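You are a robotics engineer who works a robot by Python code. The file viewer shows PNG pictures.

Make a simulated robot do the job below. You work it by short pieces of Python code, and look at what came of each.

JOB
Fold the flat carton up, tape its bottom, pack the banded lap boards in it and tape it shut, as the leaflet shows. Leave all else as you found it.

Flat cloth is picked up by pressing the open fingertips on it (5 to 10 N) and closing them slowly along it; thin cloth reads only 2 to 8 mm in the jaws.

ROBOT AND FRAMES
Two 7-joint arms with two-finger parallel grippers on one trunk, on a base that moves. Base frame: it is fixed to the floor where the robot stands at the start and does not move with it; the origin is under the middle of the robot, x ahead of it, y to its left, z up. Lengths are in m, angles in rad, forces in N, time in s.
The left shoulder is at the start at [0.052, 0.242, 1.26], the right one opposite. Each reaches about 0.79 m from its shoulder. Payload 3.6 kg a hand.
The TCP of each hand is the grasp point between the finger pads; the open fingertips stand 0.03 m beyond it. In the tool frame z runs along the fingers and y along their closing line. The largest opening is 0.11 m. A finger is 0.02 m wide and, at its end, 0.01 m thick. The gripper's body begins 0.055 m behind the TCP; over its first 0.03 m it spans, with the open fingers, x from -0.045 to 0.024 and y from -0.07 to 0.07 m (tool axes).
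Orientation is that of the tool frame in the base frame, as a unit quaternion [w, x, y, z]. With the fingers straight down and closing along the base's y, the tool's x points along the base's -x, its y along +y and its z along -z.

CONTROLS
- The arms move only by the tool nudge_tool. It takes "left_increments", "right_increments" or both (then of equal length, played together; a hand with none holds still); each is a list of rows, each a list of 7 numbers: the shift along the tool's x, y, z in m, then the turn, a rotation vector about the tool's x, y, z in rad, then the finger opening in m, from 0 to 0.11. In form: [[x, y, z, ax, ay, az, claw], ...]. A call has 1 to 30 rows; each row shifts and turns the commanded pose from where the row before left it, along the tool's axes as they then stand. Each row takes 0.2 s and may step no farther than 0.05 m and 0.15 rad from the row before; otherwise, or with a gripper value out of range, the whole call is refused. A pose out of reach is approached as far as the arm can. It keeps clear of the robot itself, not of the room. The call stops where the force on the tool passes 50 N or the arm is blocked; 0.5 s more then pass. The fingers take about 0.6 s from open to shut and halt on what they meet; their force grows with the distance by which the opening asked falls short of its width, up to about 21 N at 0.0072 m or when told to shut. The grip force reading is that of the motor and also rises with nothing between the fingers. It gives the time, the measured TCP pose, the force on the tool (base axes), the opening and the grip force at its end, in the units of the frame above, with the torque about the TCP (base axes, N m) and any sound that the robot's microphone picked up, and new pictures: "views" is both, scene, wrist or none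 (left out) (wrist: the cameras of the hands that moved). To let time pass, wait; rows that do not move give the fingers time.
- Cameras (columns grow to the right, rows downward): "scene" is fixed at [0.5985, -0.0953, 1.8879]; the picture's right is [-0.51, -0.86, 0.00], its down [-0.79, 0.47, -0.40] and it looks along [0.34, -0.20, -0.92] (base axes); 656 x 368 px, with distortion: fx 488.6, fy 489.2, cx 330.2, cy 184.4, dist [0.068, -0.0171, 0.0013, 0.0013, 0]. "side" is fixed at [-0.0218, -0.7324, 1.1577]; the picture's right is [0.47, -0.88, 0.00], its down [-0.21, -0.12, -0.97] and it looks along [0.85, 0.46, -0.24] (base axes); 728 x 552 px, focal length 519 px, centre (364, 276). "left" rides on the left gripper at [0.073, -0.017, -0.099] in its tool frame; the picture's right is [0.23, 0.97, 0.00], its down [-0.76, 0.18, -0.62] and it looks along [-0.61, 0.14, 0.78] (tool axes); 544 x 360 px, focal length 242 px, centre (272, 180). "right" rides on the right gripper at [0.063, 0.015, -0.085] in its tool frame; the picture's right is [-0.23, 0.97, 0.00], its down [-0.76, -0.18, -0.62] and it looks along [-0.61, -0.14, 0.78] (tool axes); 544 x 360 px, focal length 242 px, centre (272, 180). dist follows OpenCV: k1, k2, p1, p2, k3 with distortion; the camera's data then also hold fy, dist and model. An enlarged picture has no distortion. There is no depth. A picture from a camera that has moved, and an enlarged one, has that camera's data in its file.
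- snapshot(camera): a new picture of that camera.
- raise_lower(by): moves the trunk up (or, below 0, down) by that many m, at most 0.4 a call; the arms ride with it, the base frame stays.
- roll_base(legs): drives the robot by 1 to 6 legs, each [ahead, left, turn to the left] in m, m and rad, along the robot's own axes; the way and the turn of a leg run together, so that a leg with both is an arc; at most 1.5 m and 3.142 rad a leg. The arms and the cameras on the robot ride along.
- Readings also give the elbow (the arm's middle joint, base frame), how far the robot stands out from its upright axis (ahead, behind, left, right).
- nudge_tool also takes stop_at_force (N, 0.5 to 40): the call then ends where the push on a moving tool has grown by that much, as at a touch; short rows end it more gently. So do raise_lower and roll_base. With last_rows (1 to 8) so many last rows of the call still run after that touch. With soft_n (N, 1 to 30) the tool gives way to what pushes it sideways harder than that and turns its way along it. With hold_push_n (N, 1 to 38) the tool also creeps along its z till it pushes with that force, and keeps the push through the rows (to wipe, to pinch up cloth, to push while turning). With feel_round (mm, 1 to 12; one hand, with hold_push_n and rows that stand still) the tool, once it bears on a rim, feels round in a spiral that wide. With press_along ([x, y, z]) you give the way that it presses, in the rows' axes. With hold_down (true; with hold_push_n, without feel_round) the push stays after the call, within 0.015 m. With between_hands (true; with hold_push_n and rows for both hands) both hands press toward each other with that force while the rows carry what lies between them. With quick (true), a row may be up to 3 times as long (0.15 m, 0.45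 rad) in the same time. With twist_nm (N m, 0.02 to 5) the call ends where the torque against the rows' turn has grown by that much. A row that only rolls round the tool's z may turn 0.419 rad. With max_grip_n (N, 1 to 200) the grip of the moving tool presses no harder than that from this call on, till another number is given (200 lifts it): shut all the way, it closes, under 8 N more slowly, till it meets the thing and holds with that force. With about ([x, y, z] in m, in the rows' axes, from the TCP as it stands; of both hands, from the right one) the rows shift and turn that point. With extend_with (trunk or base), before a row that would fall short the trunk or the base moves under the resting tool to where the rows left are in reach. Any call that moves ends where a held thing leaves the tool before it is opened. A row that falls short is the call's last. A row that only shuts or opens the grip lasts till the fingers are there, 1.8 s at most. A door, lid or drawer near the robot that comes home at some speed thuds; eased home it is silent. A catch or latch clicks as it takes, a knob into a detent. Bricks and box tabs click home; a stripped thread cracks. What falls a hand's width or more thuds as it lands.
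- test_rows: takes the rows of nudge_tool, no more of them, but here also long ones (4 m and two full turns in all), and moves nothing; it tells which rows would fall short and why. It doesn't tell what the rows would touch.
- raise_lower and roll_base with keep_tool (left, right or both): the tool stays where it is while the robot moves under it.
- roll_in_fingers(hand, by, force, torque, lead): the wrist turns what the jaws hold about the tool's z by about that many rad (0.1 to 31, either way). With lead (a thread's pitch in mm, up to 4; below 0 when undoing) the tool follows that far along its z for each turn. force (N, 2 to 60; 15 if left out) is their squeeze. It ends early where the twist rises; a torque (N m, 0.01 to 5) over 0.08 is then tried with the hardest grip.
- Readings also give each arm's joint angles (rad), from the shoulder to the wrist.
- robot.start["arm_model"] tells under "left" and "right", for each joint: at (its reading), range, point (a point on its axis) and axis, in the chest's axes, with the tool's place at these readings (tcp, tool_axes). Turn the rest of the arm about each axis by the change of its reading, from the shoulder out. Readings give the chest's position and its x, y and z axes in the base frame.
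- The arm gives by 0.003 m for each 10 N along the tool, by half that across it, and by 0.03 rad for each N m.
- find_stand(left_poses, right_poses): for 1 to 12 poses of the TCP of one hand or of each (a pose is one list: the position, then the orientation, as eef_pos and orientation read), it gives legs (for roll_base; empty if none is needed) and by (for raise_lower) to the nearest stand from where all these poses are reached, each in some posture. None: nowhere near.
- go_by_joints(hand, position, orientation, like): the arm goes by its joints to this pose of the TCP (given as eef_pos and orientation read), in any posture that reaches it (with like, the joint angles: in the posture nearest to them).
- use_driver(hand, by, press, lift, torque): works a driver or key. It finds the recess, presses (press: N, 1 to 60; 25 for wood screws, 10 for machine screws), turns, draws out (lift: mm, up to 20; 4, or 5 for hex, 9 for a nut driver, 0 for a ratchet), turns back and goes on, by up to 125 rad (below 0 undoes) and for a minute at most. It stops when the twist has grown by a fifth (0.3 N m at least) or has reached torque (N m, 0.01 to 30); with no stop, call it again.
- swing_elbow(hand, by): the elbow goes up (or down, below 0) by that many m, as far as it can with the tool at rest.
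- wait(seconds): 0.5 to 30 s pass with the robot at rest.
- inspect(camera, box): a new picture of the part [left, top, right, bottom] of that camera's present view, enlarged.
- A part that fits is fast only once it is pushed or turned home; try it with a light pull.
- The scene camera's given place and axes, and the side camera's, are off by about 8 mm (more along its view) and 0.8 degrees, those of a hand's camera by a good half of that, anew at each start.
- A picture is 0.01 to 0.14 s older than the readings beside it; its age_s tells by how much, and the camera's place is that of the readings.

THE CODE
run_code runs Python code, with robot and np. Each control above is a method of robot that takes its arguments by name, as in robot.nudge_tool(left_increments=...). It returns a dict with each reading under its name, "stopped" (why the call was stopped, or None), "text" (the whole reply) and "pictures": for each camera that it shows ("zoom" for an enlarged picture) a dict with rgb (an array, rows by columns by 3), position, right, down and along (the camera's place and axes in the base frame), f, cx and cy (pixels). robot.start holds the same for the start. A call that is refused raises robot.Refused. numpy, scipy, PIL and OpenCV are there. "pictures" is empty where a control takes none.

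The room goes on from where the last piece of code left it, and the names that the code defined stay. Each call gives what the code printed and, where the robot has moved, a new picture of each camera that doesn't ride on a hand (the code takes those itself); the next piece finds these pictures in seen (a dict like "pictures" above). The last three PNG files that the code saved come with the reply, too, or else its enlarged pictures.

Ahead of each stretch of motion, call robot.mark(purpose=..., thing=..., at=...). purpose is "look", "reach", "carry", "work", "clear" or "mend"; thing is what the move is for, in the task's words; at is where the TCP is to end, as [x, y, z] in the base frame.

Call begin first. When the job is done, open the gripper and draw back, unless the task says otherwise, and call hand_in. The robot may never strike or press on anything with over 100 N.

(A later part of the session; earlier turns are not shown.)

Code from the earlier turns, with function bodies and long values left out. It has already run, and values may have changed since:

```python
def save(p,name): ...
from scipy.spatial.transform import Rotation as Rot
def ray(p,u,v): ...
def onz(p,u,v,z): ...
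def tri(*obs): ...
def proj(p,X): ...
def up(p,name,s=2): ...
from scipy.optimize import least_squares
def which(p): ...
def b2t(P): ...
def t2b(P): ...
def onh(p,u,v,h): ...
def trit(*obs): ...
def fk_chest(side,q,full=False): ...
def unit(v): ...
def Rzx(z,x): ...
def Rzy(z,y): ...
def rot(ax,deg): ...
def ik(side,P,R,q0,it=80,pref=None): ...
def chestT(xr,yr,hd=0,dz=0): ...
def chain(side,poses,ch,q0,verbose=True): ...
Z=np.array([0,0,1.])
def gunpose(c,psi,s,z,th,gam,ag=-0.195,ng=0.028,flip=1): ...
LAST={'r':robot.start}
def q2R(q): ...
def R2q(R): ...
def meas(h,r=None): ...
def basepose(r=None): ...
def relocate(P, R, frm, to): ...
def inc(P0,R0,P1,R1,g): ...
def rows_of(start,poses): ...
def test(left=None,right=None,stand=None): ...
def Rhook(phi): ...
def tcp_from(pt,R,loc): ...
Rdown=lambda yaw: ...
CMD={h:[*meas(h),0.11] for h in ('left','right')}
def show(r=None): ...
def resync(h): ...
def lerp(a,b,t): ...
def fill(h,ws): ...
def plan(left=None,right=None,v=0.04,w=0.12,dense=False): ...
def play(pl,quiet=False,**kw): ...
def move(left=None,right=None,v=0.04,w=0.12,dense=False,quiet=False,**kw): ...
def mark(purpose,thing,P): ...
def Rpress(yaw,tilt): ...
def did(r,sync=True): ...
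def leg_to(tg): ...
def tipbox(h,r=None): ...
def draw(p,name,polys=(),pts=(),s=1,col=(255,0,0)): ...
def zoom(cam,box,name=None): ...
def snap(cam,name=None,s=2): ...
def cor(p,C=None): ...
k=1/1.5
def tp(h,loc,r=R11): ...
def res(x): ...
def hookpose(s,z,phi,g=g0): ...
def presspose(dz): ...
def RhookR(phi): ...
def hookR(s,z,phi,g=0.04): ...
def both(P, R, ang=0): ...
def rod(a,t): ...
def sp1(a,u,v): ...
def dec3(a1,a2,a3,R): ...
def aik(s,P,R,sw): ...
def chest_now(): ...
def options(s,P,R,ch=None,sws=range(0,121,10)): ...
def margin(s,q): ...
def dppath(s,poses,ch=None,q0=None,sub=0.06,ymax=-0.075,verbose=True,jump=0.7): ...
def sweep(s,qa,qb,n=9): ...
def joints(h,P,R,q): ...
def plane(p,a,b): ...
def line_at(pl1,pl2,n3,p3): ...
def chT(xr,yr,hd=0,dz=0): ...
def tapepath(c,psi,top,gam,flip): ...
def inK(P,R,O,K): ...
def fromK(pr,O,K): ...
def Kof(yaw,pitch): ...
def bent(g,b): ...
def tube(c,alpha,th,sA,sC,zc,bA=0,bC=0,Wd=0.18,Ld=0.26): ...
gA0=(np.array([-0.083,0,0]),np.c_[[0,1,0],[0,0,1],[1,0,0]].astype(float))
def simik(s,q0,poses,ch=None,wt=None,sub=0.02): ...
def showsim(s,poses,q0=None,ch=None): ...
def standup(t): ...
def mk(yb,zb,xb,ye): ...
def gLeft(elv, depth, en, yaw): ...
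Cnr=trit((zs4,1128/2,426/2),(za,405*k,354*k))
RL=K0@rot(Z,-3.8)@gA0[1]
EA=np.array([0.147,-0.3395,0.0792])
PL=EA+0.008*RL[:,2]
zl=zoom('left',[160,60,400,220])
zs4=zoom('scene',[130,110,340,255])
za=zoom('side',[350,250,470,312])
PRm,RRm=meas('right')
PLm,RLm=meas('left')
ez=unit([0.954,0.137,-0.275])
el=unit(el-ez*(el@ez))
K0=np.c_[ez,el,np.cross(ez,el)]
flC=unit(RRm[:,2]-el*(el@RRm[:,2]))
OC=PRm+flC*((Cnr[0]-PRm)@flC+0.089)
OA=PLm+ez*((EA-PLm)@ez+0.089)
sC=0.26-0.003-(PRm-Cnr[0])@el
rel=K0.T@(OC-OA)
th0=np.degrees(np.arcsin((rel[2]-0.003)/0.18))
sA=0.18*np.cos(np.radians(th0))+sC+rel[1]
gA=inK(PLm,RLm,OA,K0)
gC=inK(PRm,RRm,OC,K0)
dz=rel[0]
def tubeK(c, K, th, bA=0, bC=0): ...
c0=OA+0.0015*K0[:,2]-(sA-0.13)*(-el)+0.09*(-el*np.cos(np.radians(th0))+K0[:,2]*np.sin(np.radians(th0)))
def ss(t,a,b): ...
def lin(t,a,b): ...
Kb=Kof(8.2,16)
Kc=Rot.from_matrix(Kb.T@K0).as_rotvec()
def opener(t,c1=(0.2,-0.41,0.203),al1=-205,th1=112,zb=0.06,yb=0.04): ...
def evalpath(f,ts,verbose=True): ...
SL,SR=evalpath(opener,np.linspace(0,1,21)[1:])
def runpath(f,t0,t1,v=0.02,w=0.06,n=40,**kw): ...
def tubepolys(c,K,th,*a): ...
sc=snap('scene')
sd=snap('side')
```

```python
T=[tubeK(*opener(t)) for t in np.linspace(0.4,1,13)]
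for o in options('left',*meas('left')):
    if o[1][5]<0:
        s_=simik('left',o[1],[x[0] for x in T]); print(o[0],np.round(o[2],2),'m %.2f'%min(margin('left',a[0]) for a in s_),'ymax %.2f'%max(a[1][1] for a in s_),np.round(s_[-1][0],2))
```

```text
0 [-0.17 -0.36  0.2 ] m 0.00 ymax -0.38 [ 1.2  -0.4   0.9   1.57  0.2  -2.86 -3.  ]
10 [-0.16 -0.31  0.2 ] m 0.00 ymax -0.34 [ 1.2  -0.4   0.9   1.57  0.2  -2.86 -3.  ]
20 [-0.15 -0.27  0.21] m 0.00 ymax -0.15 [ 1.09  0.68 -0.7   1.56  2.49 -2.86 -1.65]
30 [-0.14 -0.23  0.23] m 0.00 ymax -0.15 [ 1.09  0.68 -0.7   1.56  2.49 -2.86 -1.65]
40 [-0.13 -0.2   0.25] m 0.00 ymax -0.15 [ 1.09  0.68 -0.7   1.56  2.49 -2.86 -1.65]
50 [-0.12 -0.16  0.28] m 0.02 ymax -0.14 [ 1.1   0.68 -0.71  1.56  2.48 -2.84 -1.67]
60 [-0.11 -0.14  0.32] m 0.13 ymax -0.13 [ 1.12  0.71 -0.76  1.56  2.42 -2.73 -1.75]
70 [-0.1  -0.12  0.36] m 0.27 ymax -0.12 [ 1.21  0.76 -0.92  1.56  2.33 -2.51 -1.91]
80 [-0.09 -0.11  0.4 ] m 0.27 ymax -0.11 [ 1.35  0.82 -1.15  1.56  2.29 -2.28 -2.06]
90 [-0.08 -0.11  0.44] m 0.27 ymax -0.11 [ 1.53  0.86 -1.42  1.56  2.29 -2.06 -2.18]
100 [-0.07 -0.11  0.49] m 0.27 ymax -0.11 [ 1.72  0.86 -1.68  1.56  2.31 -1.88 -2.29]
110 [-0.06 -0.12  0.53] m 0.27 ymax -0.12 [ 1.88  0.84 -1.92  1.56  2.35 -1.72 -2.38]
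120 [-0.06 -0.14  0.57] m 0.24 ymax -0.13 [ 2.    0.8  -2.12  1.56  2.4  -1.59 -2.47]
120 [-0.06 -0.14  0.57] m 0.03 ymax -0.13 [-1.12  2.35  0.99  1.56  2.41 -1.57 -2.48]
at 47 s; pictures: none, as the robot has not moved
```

```python
r=did(robot.swing_elbow(hand='left',by=0.14),sync=False)
if not r['stopped']:
    r=runpath(opener,0.36,1.0,v=0.025,w=0.075)
    sc=snap('scene');draw(sc,'a.png',tubepolys(*opener(1)),s=2)
    sd=snap('side');draw(sd,'b.png',tubepolys(*opener(1)),s=1.5)
```

```text
t 48.2 stopped None
L P [ 0.1431 -0.3824  0.288 ] dcmd [-1.9 -0.8  1.8] [ 0.  -0.6 -0.1] F [ 0.7 -2.6  0.2] T [-0.    0.05 -0.01] gap 0.0027 20.9
   q [ 0.98  0.79 -1.    2.25  1.14 -1.95 -0.21] elb [-0.1  -0.13  0.34]
R P [ 0.1827 -0.525   0.321 ] dcmd [-0.6 -0.2  1.3] [ 0.5 -0.5  0.1] F [-1.4  3.8 -1.5] T [-0.14  0.04  0.02] gap 0.0025 20.4
   q [ 1.18 -0.03 -0.96  1.57  1.34 -2.26  0.7 ] elb [-0.01 -0.78  0.35]
base [-0.3438 -0.5686  0.1104] out [0.554, 0.323, 0.52, 0.305] chest [-0.314 -0.573  0.483] []
t 54.3 stopped None
L P [ 0.1504 -0.2848  0.2826] dcmd [-0.2 -0.4  1.1] [-0.2 -0.  -0.1] F [ 1.  -0.5 -0.3] T [ 0.11 -0.1  -0.08] gap 0.0027 21.0
   q [ 1.24  0.78 -0.97  1.57  2.32 -2.45 -1.94] elb [-0.07 -0.13  0.4 ]
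R P [ 0.1783 -0.5135  0.2926] dcmd [-0.7 -1.2  1.3] [ 0.4 -0.5 -0. ] F [-0.3 -0.3 -1.2] T [-0.17  0.13  0.3 ] gap 0.0026 21.0
   q [ 1.32 -0.06 -1.    1.16  1.84 -2.16  2.23] elb [ 0.01 -0.77  0.39]
base [-0.3438 -0.5686  0.1104] out [0.605, 0.323, 0.523, 0.303] chest [-0.314 -0.573  0.483] ["left joints allow a turn about the tool's z of: [1.222, -5.585]", "right joints allow a turn about the tool's z of: [0.873, -5.236]"]
at 54 s; pictures: scene, side, a.png, b.png
```

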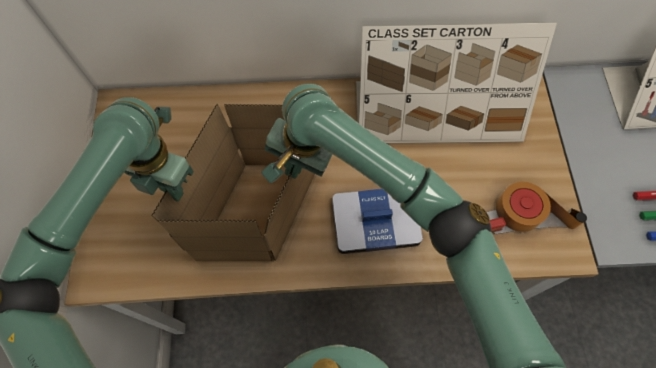

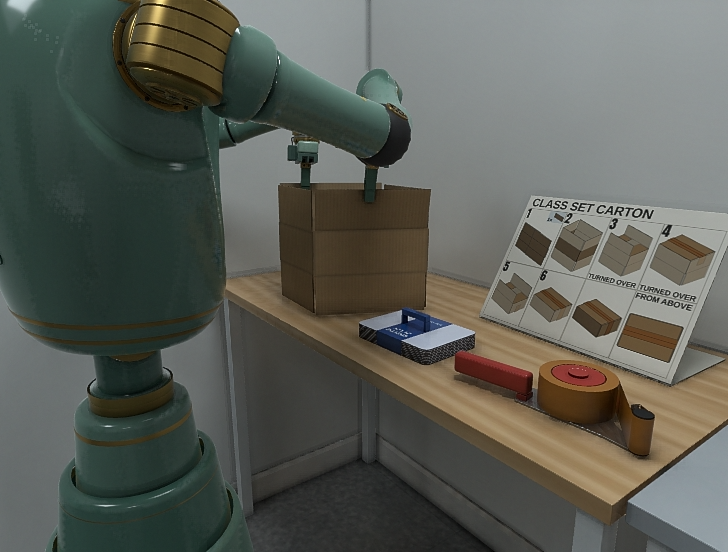

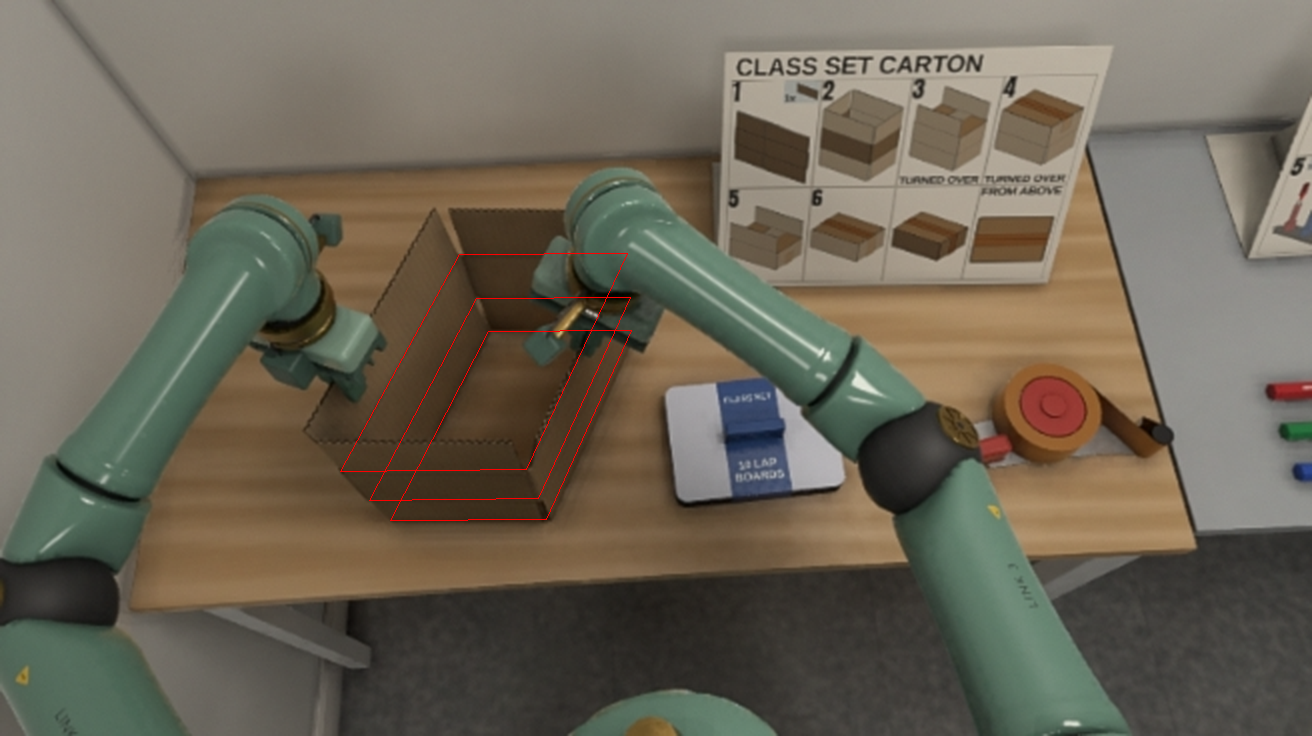

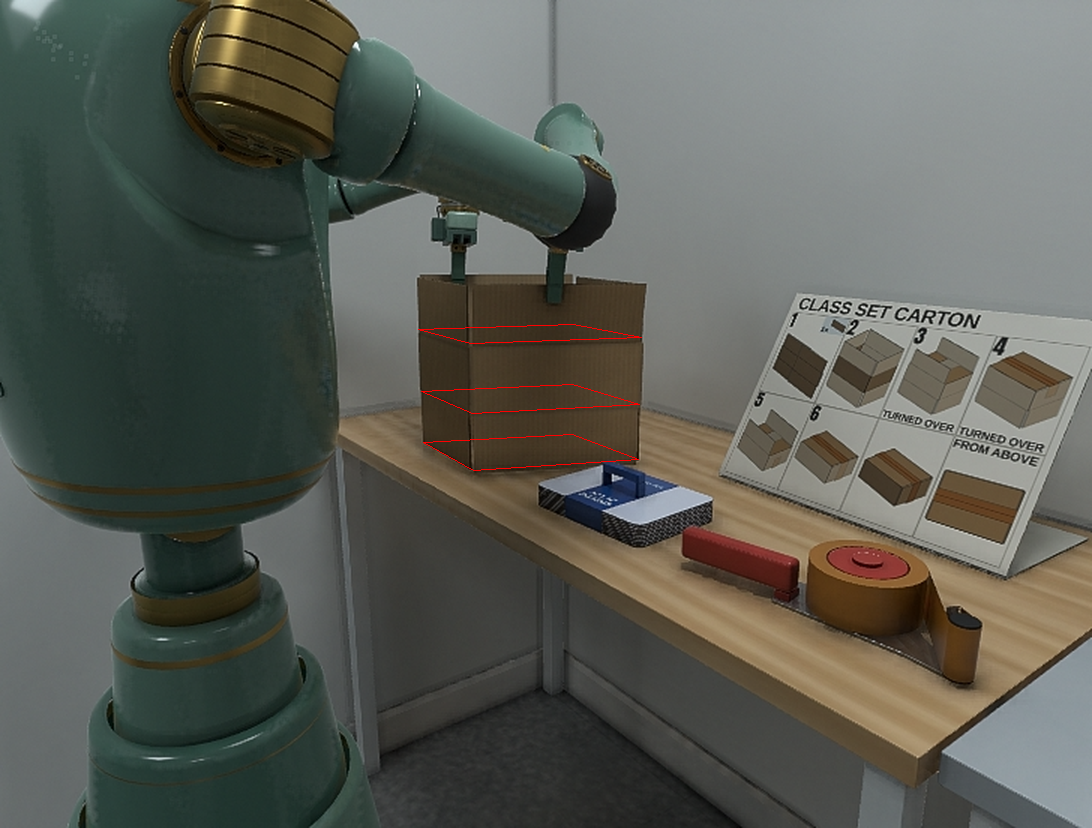

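```python
def upright(c,al,th,bA,bC):
    eA=rot(Z,al)@[1,0,0]; return np.array(c,float),np.c_[-Z,-eA,np.cross(Z,eA)],th,bA,bC
def blend(a,b): 
    a=np.array(a,float);b=np.array(b,float)
    def f(t): x=a*(1-t)+b*t; return upright(x[:3],*x[3:])
    return f
S1=[0.2,-0.41,0.203,-205,112,5,-5]; S2=[0.195,-0.41,0.1975,-210,90,4,-7]
print(tubeK(*blend(S1,S2)(0))[0][0]-CMD['left'][0])
mark('carry','carton',tubeK(*blend(S1,S2)(1))[0][0])
r=runpath(blend(S1,S2),0,1,v=0.012,w=0.05)
r=move(left=[(None,None,0.016)])
r=did(robot.wait(seconds=0.5),sync=False)
zs4=zoom('scene',[135,85,345,285]);draw(zs4,'a.png',tubepolys(*blend(S1,S2)(1)),s=2.5)
za=zoom('side',[260,170,450,330]);draw(za,'b.png',tubepolys(*blend(S1,S2)(1)),s=1.5)
```

```text
[-0.  0.  0.]
t 55.8 stopped None
L P [ 0.1889 -0.2929  0.278 ] dcmd [-0.9 -0.8  0.3] [0.1 0.2 0.1] F [ 0.8  0.5 -1.3] T [-0.02 -0.29 -0.06] gap 0.0027 21.2
   q [ 1.26  0.65 -0.94  1.38  2.23 -2.49 -2.1 ] elb [-0.04 -0.16  0.39]
R P [ 0.1339 -0.4992  0.2891] dcmd [-1.2  0.8 -0.1] [ 0.5 -0.2  0. ] F [ 0.5 -0.3  1.5] T [-0.18 -0.16  0.18] gap 0.0026 21.0
   q [ 1.32 -0.04 -1.1   1.33  1.9  -2.18  2.51] elb [ 0.   -0.78  0.39]
base [-0.3438 -0.5686  0.1104] out [0.641, 0.323, 0.49, 0.303] chest [-0.314 -0.573  0.483] ["left joints allow a turn about the tool's z of: [1.047, -5.76]", "right joints allow a turn about the tool's z of: [0.524, -5.76]"]
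t 56.6 stopped None
L P [ 0.1873 -0.293   0.2781] dcmd [ 0.7 -0.7  0.2] [ 0.1 -0.2  0.2] F [ 0.1 -1.3 -0.4] T [ 0.01  0.02 -0.03] gap 0.0164 0.3
   q [ 1.26  0.65 -0.95  1.37  2.24 -2.5  -2.09] elb [-0.04 -0.16  0.39]
R P [ 0.1338 -0.4991  0.2889] dcmd [-1.2  0.7  0.1] [ 0.1 -0.1  0.3] F [0.4 0.8 1. ] T [-0.23 -0.23  0.02] gap 0.0025 21.1
   q [ 1.32 -0.04 -1.1   1.34  1.89 -2.18  2.52] elb [ 0.   -0.78  0.39]
base [-0.3438 -0.5686  0.1104] out [0.641, 0.323, 0.49, 0.303] chest [-0.314 -0.573  0.483] ["left joints allow a turn about the tool's z of: [1.047, -5.76]"]
t 57.1 stopped None
L P [ 0.1874 -0.293   0.2781] dcmd [ 0.6 -0.8  0.2] [ 0.1 -0.2  0.2] F [ 0.7 -1.1 -0.3] T [-0.02 -0.03 -0.03] gap 0.0164 0.1
   q [ 1.26  0.65 -0.95  1.37  2.24 -2.5  -2.09] elb [-0.04 -0.16  0.4 ]
R P [ 0.1337 -0.4991  0.2889] dcmd [-1.1  0.7  0.1] [ 0.1 -0.1  0.3] F [-0.2  0.7  1.8] T [-0.24 -0.28 -0.02] gap 0.0025 21.4
   q [ 1.32 -0.04 -1.1   1.34  1.89 -2.18  2.52] elb [ 0.   -0.78  0.39]
base [-0.3438 -0.5686  0.1104] out [0.641, 0.323, 0.49, 0.303] chest [-0.314 -0.573  0.483] []
at 57 s; pictures: scene, side, a.png, b.png
```

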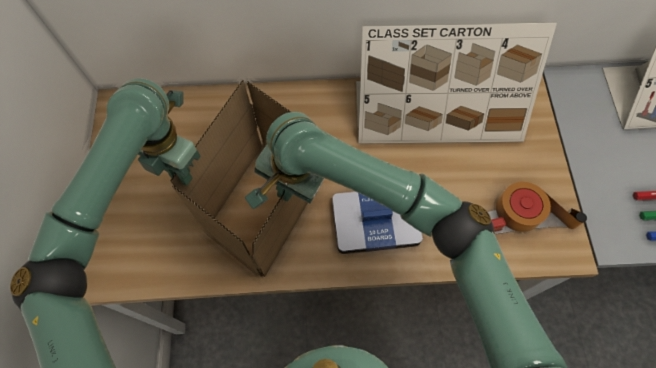

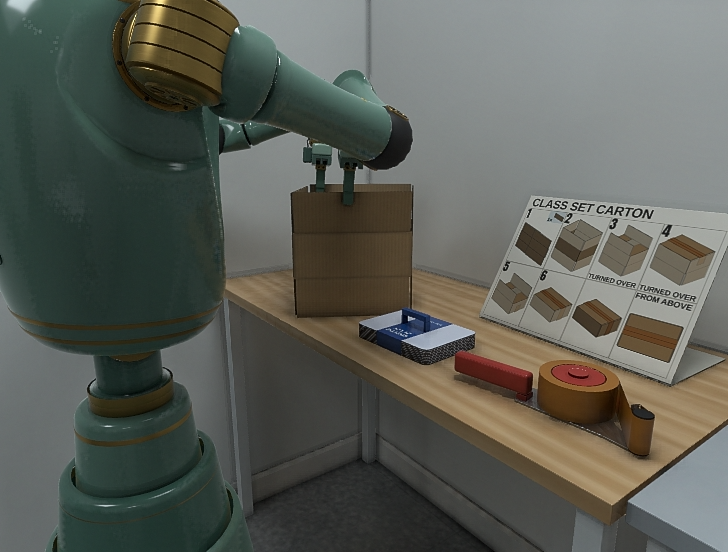

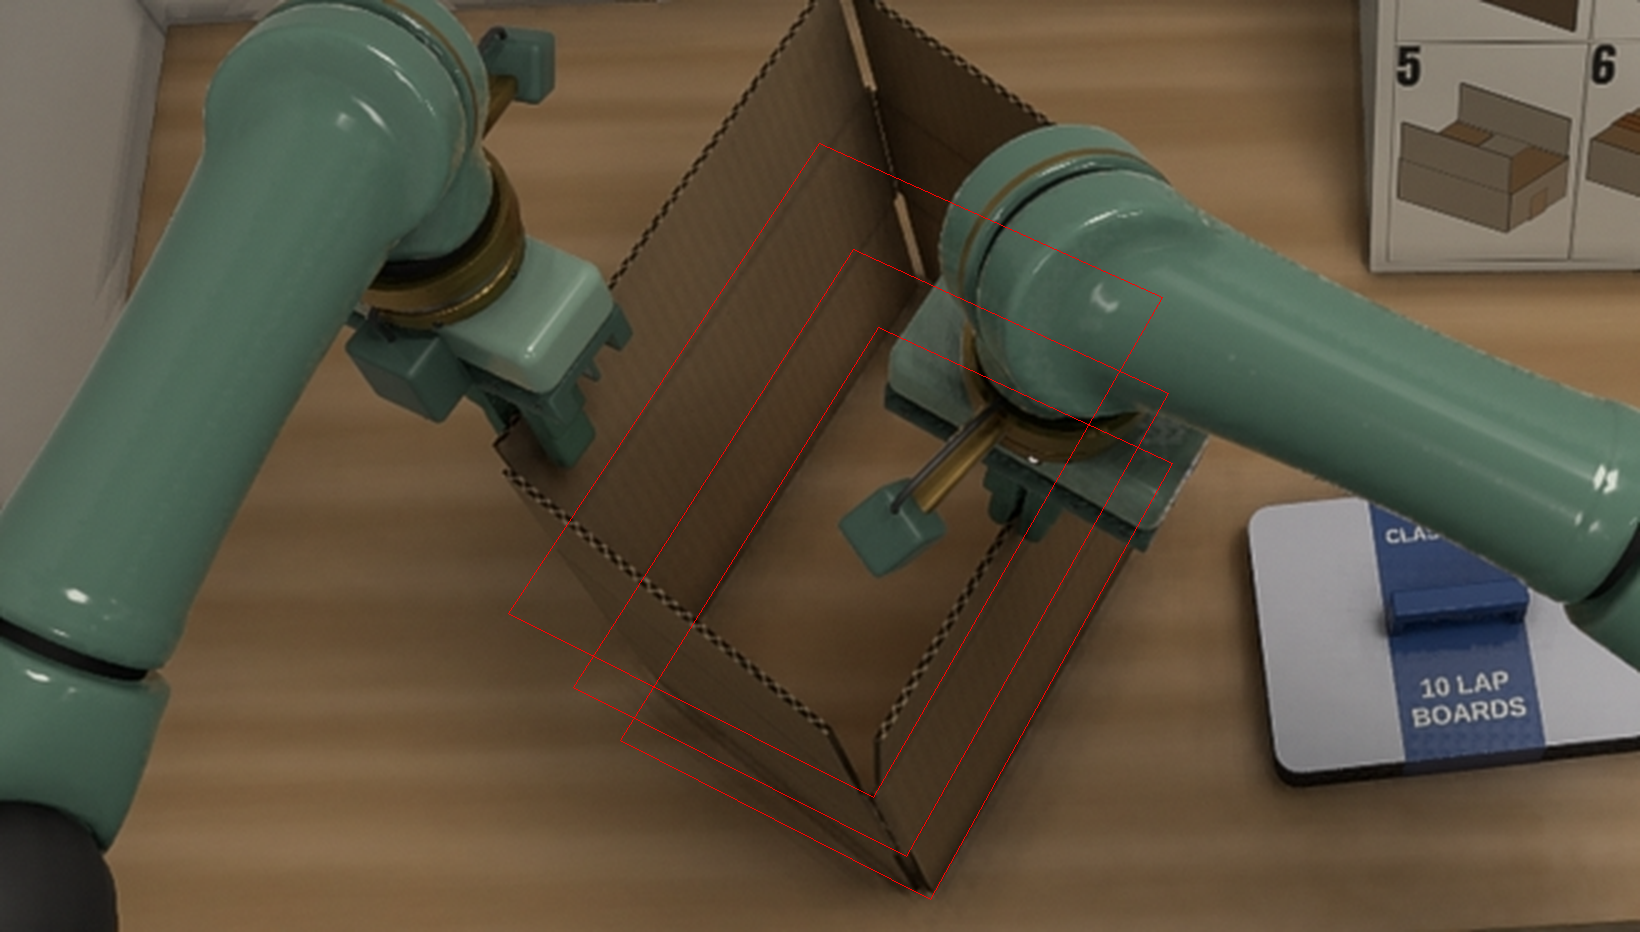

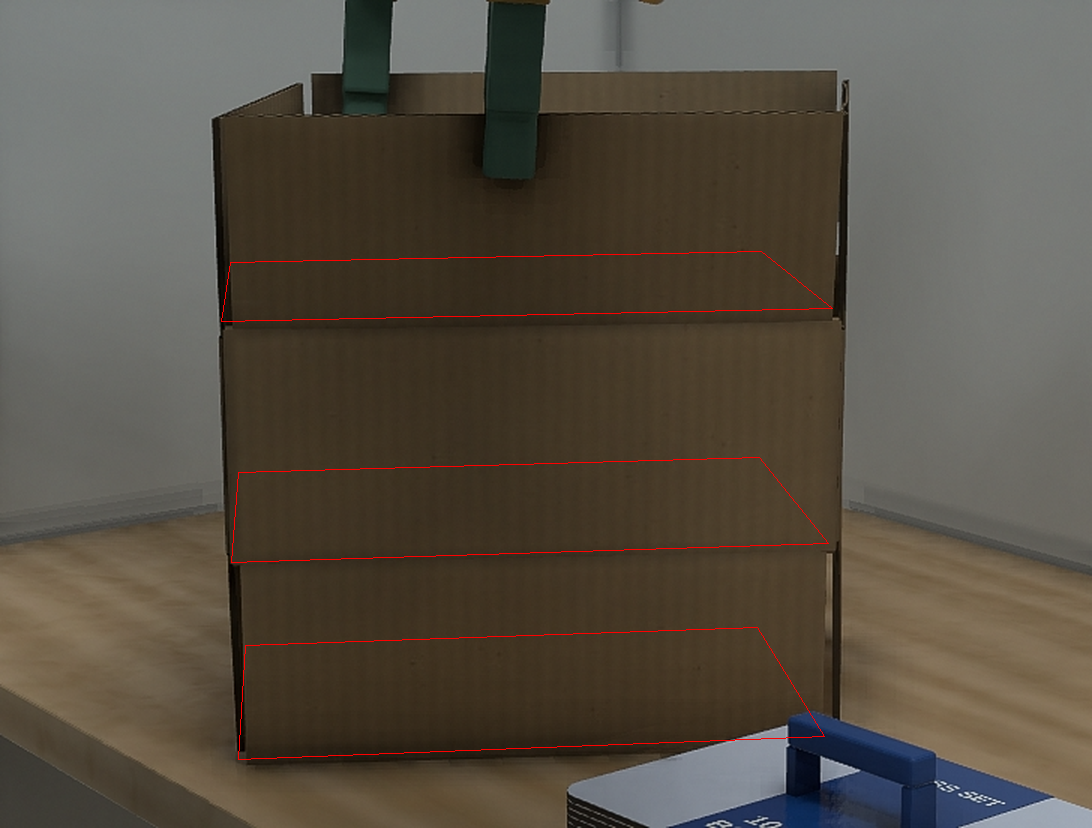

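```python
def fit(obs,x0,verbose=True):
    f=lambda x:np.concatenate([(proj(cor(p),t2b(fn(x)))-np.array([u,v]))/(p['f']/np.linalg.norm(cor(p)['position']-t2b(fn(x)))*0.001) for p,u,v,fn in obs])
    s=least_squares(f,np.array(x0,float),loss='soft_l1',x_scale=np.maximum(np.abs(x0),0.05))
    if verbose: print('fit',s.x,'res mm',np.round(np.hypot(*s.fun.reshape(-1,2).T),1))
    return s.x
def TP(x,a,d,z,out=0,outd=0):
    eA=rot(Z,x[2])@[1,0,0]; eD=rot(Z,x[2]+x[3])@[1,0,0]
    return np.array([x[0],x[1],z+x[4]])+a*eA+d*eD+out*np.cross(Z,eA)
q=1/2.5
obs=[(zs4,874*q,90*q,lambda x:TP(x,-.13,-.09,.19)),(zs4,899*q,197*q,lambda x:TP(x,-.13,-.09,.092)),(zs4,871*q,793*q,lambda x:TP(x,.13,.09,.19)),(zs4,928*q,890*q,lambda x:TP(x,.13,.09,0)),
 (zs4,504*q,470*q,lambda x:TP(x,.1315,-.087,.279)),(zs4,831*q,731*q,lambda x:TP(x,.1315,.087,.279)),
 (za,222*k,326*k,lambda x:TP(x,.13,.093,.193)),(za,843*k,322*k,lambda x:TP(x,-.13,.093,.193)),(za,245*k,764*k,lambda x:TP(x,.127,.093,0)),(za,302*k,84*k,lambda x:TP(x,.1315,-.087,.279))]
X=fit(obs,[0.2,-0.42,-210,77,0.001])
print(trit((zs4,496*q,443*q),(za,312*k,73*k)),TP(X,.127,-.0915,.282))
print(trit((zs4,879*q,737*q),(za,221*k,118*k)),TP(X,.127,.0915,.282))
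```

```text
fit [   0.2119   -0.4213 -211.2177   79.699     0.0025] res mm [0.7 1.6 0.2 1.4 0.4 0.7 1.7 3.7 2.1 1.4]
(array([ 0.1659, -0.2853,  0.2874]), [0.0007, 0.0007]) [ 0.1639 -0.2869  0.2845]
(array([ 0.0355, -0.4366,  0.2837]), [0.0019, 0.0019]) [ 0.0426 -0.4239  0.2845]
at 57 s; pictures: none, as the robot has not moved
```

```python
eA=rot(Z,X[2])@[1,0,0]; nA=np.cross(Z,eA)
Pl,Rl=CMD['left'][:2]
Kt=np.c_[-Z,-eA,nA]; Rl2=Kt@gA0[1]
Pn=TP(X,0.05,-0.0915,0.275)
print(Pn,Pl)
mark('work','carton',Pn)
move(left=[(Pl+0.004*nA-0.008*eA,None,0.02),(Pn,Rl2,0.02)],v=0.02,quiet=True)
move(left=[(None,None,0.0)])
zs4=zoom('scene',[135,70,355,285]);up(zs4,'a.png',2.5)
za=zoom('side',[260,170,450,330]);up(za,'b.png',1.5)
```

```text
[ 0.2298 -0.3268  0.2775] [ 0.188  -0.2938  0.2783]
t 58.9 stopped None
L P [ 0.2287 -0.3283  0.2782] dcmd [ 1.1  1.5 -0.7] [ 0.8 -0.8  0.7] F [-8.1 -5.3  1. ] T [-0.44  0.48 -0.39] gap 0.005 21.3
   q [ 1.27  0.48 -0.88  1.23  2.01 -2.44 -2.22] elb [-0.02 -0.2   0.39]
R P [ 0.1359 -0.4969  0.2879] dcmd [-3.2 -1.5  1.1] [-0.3  0.4  1.4] F [ 9.   4.2 -0.6] T [ 0.26 -0.56 -0.55] gap 0.0041 20.5
   q [ 1.31 -0.03 -1.1   1.34  1.87 -2.16  2.52] elb [ 0.   -0.78  0.39]
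base [-0.3438 -0.5686  0.1104] out [0.672, 0.323, 0.446, 0.303] chest [-0.314 -0.573  0.483] ["left joints allow a turn about the tool's z of: [0.873, -5.585]"]
at 59 s; pictures: scene, side, a.png, b.png
```

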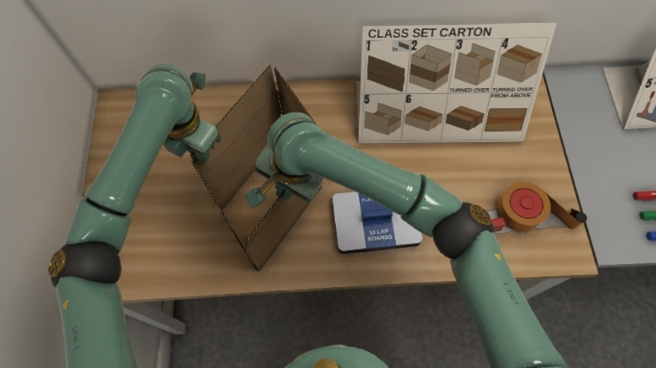

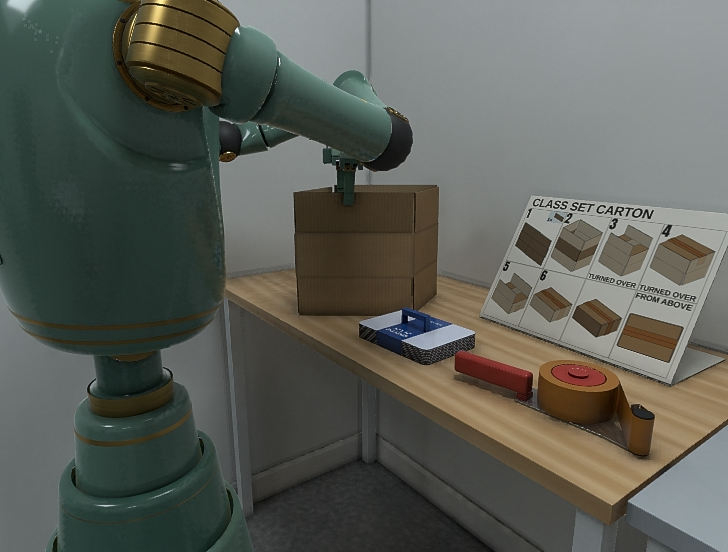

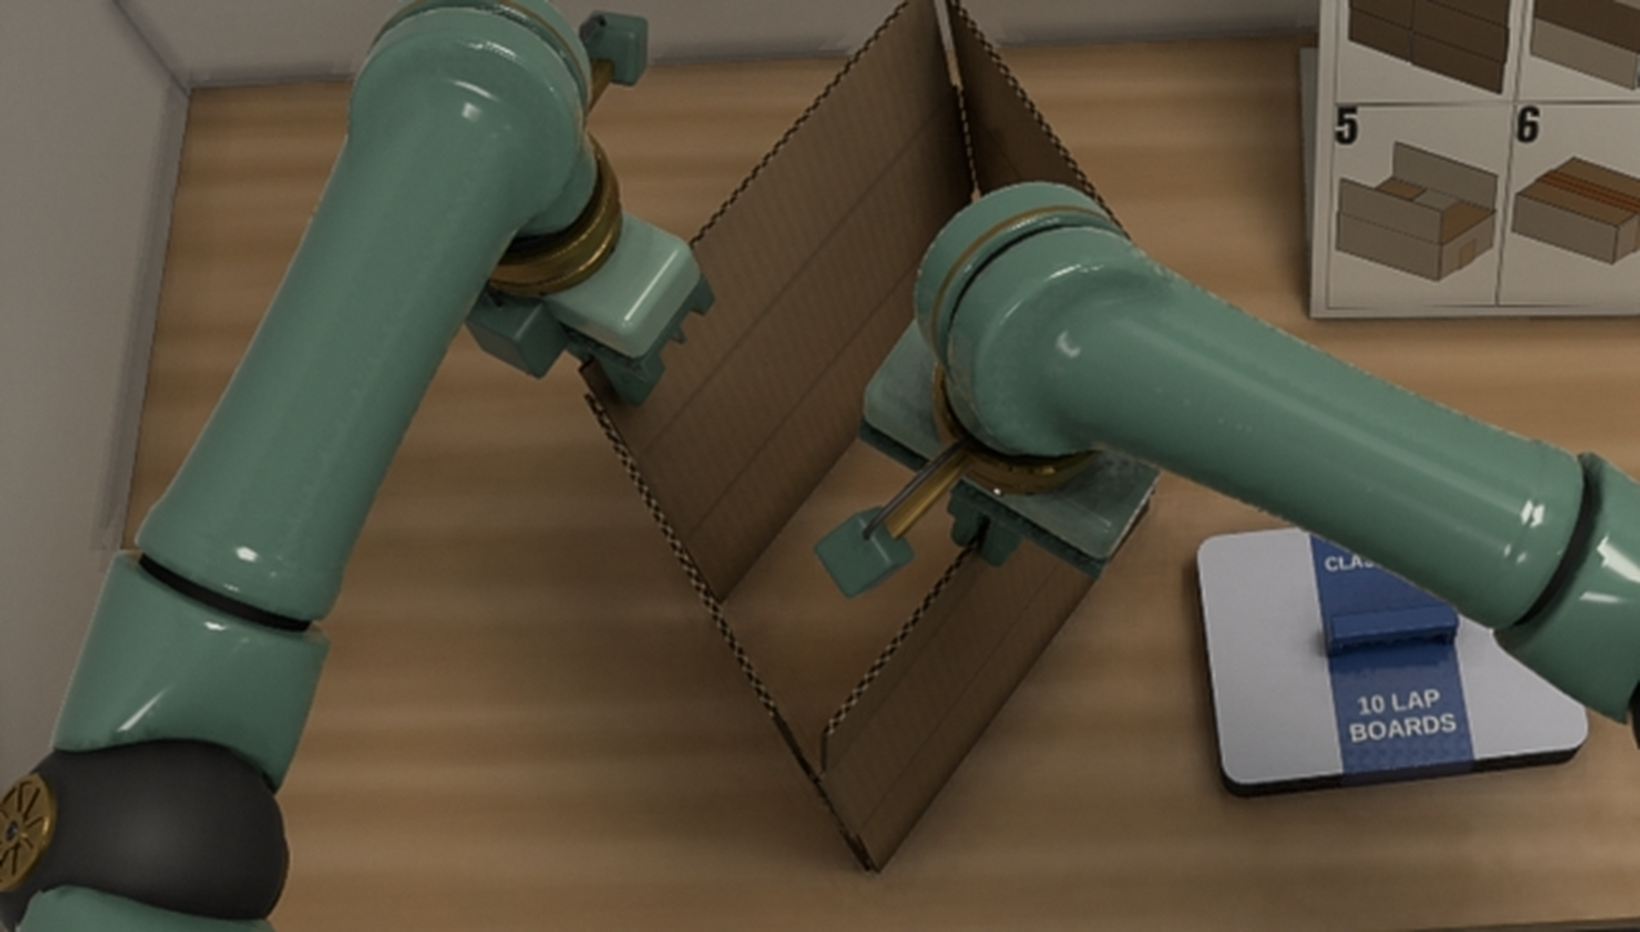

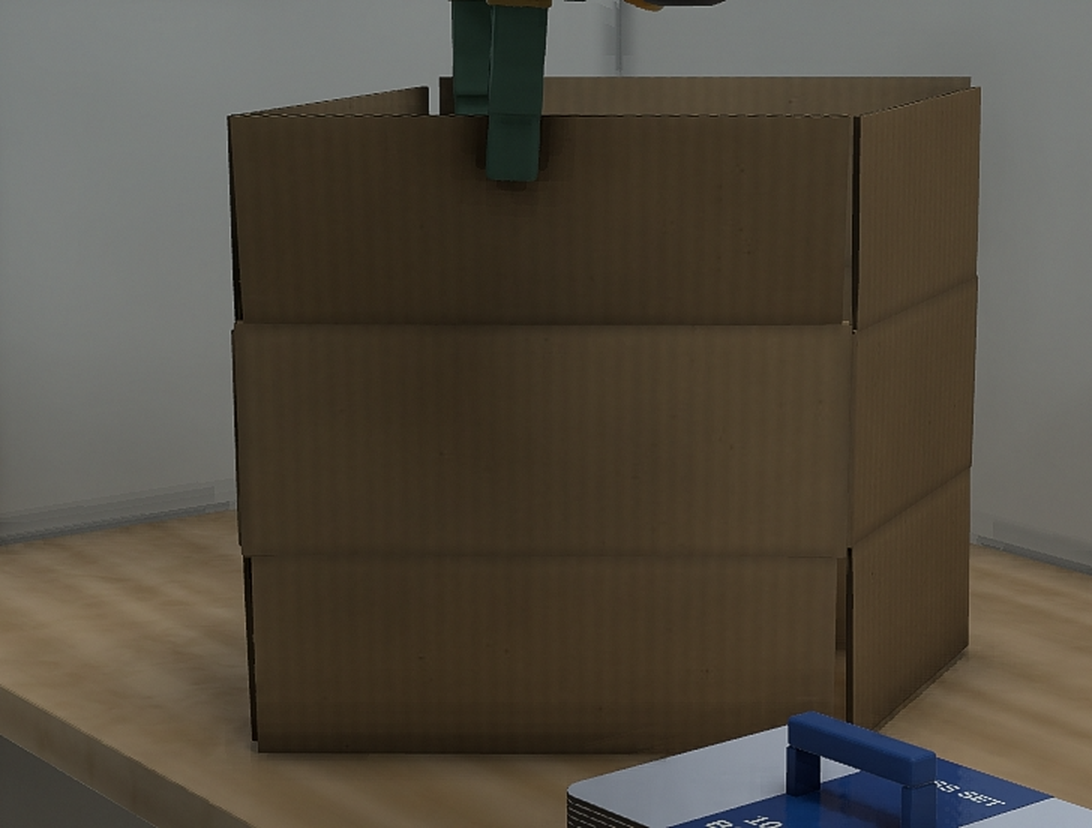

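```python
Anear=trit((zs4,583*q,368*q),(za,440*k,77*k)); Cnear=trit((zs4,828*q,735*q),(za,232*k,116*k)); print(Anear,Cnear)
obs=[(zs4,959*q,86*q,lambda x:TP(x,-.13,-.09,.19)),(zs4,975*q,190*q,lambda x:TP(x,-.13,-.09,.092)),(zs4,817*q,779*q,lambda x:TP(x,.13,.09,.19)),(zs4,876*q,870*q,lambda x:TP(x,.128,.092,0)),
 (zs4,589*q,395*q,lambda x:TP(x,.1315,-.087,.279)),(zs4,722*q,600*q,lambda x:TP(x,.127,-.09,0)),
 (za,236*k,324*k,lambda x:TP(x,.13,.093,.193)),(za,851*k,323*k,lambda x:TP(x,-.13,.093,.193)),(za,259*k,752*k,lambda x:TP(x,.127,.093,0)),(za,977*k,277*k,lambda x:TP(x,-.133,-.09,.19)),(za,968*k,648*k,lambda x:TP(x,-.133,-.087,.003))]
X=fit(obs,[0.23,-0.44,-215,60,0.001])
Pl,Rl=meas('left');Pr,Rr=meas('right')
eA=rot(Z,X[2])@[1,0,0]
print('left from near end',(Anear[0]-Pl)@eA,'right from near end',(Cnear[0]-Pr)@eA, 'depths',Anear[0][2]-Pl[2]+0.03,Cnear[0][2]-Pr[2]+0.03)
print(Rl,Rr,eA)
```

```text
(array([ 0.2173, -0.3186,  0.285 ]), [0.0008, 0.0008]) (array([ 0.0444, -0.4267,  0.2831]), [0.0005, 0.0005])
fit [   0.2367   -0.4427 -217.4087   66.4212   -0.0002] res mm [0.9 1.7 1.3 1.8 0.6 1.3 0.6 2.  1.4 1.9 1.4]
left from near end 0.014957793440983974 right from near end 0.11531232554869833 depths 0.036792840137651134 0.025172907587531296
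[[ 0.8492 -0.5279 -0.0147]
 [-0.5281 -0.8491 -0.0133]
 [-0.0055  0.019  -0.9998]] [[-0.8494  0.5258  0.0451]
 [ 0.5246  0.8319  0.1811]
 [ 0.0577  0.1775 -0.9824]] [-0.7943  0.6075  0.    ]
at 59 s; pictures: none, as the robot has not moved
```

```python
sA=0.242; sC=0.141; gA=(np.array([-0.0815,0,0]),gA0[1])
e0=rot(Z,-212)@[1,0,0]; d=Pr-Pl
al=d@e0+0.0015*0; print('along',al,'across',d@np.cross(Z,e0))
thn=np.degrees(np.arccos((al-(sC-sA))/0.18)); print(thn)
Sa=[X[0]-0.005,X[1]+0.003,0.199,-212,thn,0,-7]
t_=tubeK(*upright(Sa[:3],*Sa[3:])); print(t_[0][0]-Pl,t_[1][0]-Pr)
Sb=[0.215,-0.435,0.2,-212,128,4,-7]; Sc=[0.195,-0.415,0.1965,-210,90,0,-9]
T=[tubeK(*blend(Sa,Sb)(t)) for t in np.linspace(0,1,5)]+[tubeK(*blend(Sb,Sc)(t)) for t in (.5,1)]
_=showsim('left',[x[0] for x in T]);_=showsim('right',[x[1] for x in T]); test(left=[x[0] for x in T],right=[x[1] for x in T]); print(np.round(T[4][2],3))
```

```text
along -0.010660131851906503 across 0.1922077303047408
59.875001758708976
[-0.0116 -0.0087  0.0023] [-0.0024  0.0059  0.0026]
l [ 1.27  0.51 -0.9   1.31  2.04 -2.45 -2.15] m 0.42 elb [-0.02 -0.2   0.39] wr [ 0.22 -0.34  0.47] err 0.000
l [ 1.24  0.61 -0.9   1.41  2.11 -2.45 -2.13] m 0.41 elb [-0.04 -0.17  0.39] wr [ 0.2  -0.31  0.47] err 0.000
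l [ 1.2   0.71 -0.89  1.53  2.17 -2.44 -2.1 ] m 0.42 elb [-0.06 -0.15  0.39] wr [ 0.18 -0.29  0.47] err 0.000
l [ 1.16  0.81 -0.89  1.66  2.23 -2.42 -2.07] m 0.44 elb [-0.08 -0.12  0.39] wr [ 0.15 -0.28  0.47] err 0.000
l [ 1.13  0.89 -0.88  1.79  2.27 -2.39 -2.03] m 0.47 elb [-0.1  -0.1   0.39] wr [ 0.12 -0.27  0.47] err 0.000
l [ 1.14  0.86 -0.88  1.74  2.23 -2.41 -2.04] m 0.46 elb [-0.09 -0.11  0.39] wr [ 0.13 -0.27  0.47] err 0.000
l [ 1.16  0.82 -0.9   1.69  2.18 -2.42 -2.03] m 0.44 elb [-0.08 -0.12  0.39] wr [ 0.14 -0.28  0.47] err 0.000
r [ 1.32 -0.06 -1.1   1.31  1.88 -2.17  2.53] m 0.35 elb [ 0.   -0.77  0.39] wr [ 0.13 -0.52  0.48] err 0.000
r [ 1.32 -0.01 -1.09  1.32  1.89 -2.17  2.5 ] m 0.39 elb [ 0.   -0.79  0.39] wr [ 0.14 -0.54  0.48] err 0.000
r [ 1.32  0.01 -1.06  1.28  1.88 -2.17  2.43] m 0.41 elb [ 0.   -0.79  0.39] wr [ 0.15 -0.56  0.48] err 0.000
r [ 1.34 -0.01 -1.03  1.18  1.85 -2.16  2.34] m 0.39 elb [ 0.01 -0.79  0.4 ] wr [ 0.18 -0.57  0.48] err 0.000
r [ 1.36 -0.06 -1.    1.03  1.8  -2.13  2.22] m 0.34 elb [ 0.01 -0.77  0.41] wr [ 0.2  -0.57  0.48] err 0.000
r [ 1.33 -0.03 -1.05  1.2   1.87 -2.19  2.39] m 0.37 elb [ 0.   -0.78  0.4 ] wr [ 0.16 -0.55  0.48] err 0.000
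r [ 1.33 -0.05 -1.1   1.3   1.92 -2.21  2.52] m 0.35 elb [ 0.   -0.77  0.39] wr [ 0.13 -0.53  0.48] err 0.000
every row is in reach
[[ 0.316 -0.414  0.2  ]
 [ 0.095 -0.277  0.2  ]
 [ 0.114 -0.456  0.2  ]
 [ 0.335 -0.593  0.2  ]]
at 59 s; pictures: scene, side
```

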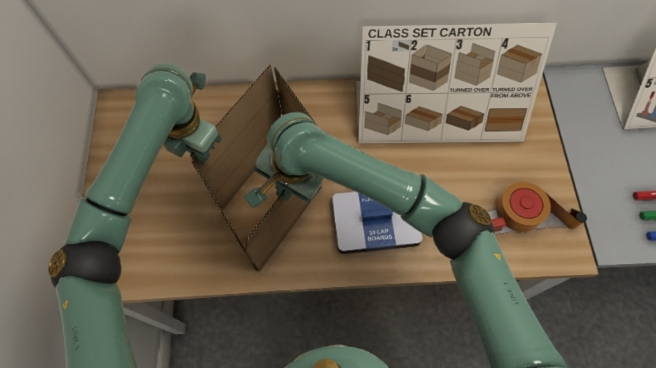

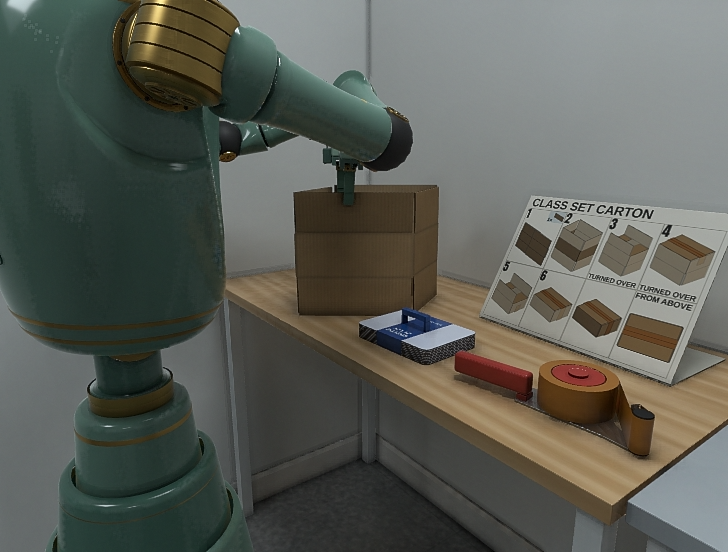

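```python
mark('work','carton',T[4][0][0])
T=[tubeK(*blend(Sa,Sb)(t)) for t in np.linspace(0.03,1,30)]
r=move(left=[x[0] for x in T],right=[x[1] for x in T],v=0.013,w=0.05,dense=True)
zs4=zoom('scene',[135,70,355,285]);draw(zs4,'a.png',tubepolys(*blend(Sa,Sb)(1)),s=2.5)
za=zoom('side',[260,170,460,330]);draw(za,'b.png',tubepolys(*blend(Sa,Sb)(1)),s=1.5)
```

```text
t 61.6 stopped None
L P [ 0.1137 -0.2807  0.2816] dcmd [ 0.7  0.7 -0.3] [-0.1 -0.1 -0.2] F [ 1.  -3.2  0.4] T [-0.02 -0.16 -0.13] gap 0.003 20.5
   q [ 1.14  0.9  -0.9   1.8   2.27 -2.37 -2.04] elb [-0.1  -0.1   0.39]
R P [ 0.2053 -0.533   0.2902] dcmd [ 0.4 -0.7  1.3] [-0.2 -0.7  0.1] F [-1.8  2.5  0.1] T [0.12 0.23 0.26] gap 0.0028 21.2
   q [ 1.36 -0.06 -1.    1.02  1.81 -2.14  2.24] elb [ 0.01 -0.77  0.41]
base [-0.3438 -0.5686  0.1104] out [0.599, 0.323, 0.551, 0.303] chest [-0.314 -0.573  0.483] ["left joints allow a turn about the tool's z of: [1.222, -5.411]", "right joints allow a turn about the tool's z of: [0.873, -5.236]"]
at 62 s; pictures: scene, side, a.png, b.png
```

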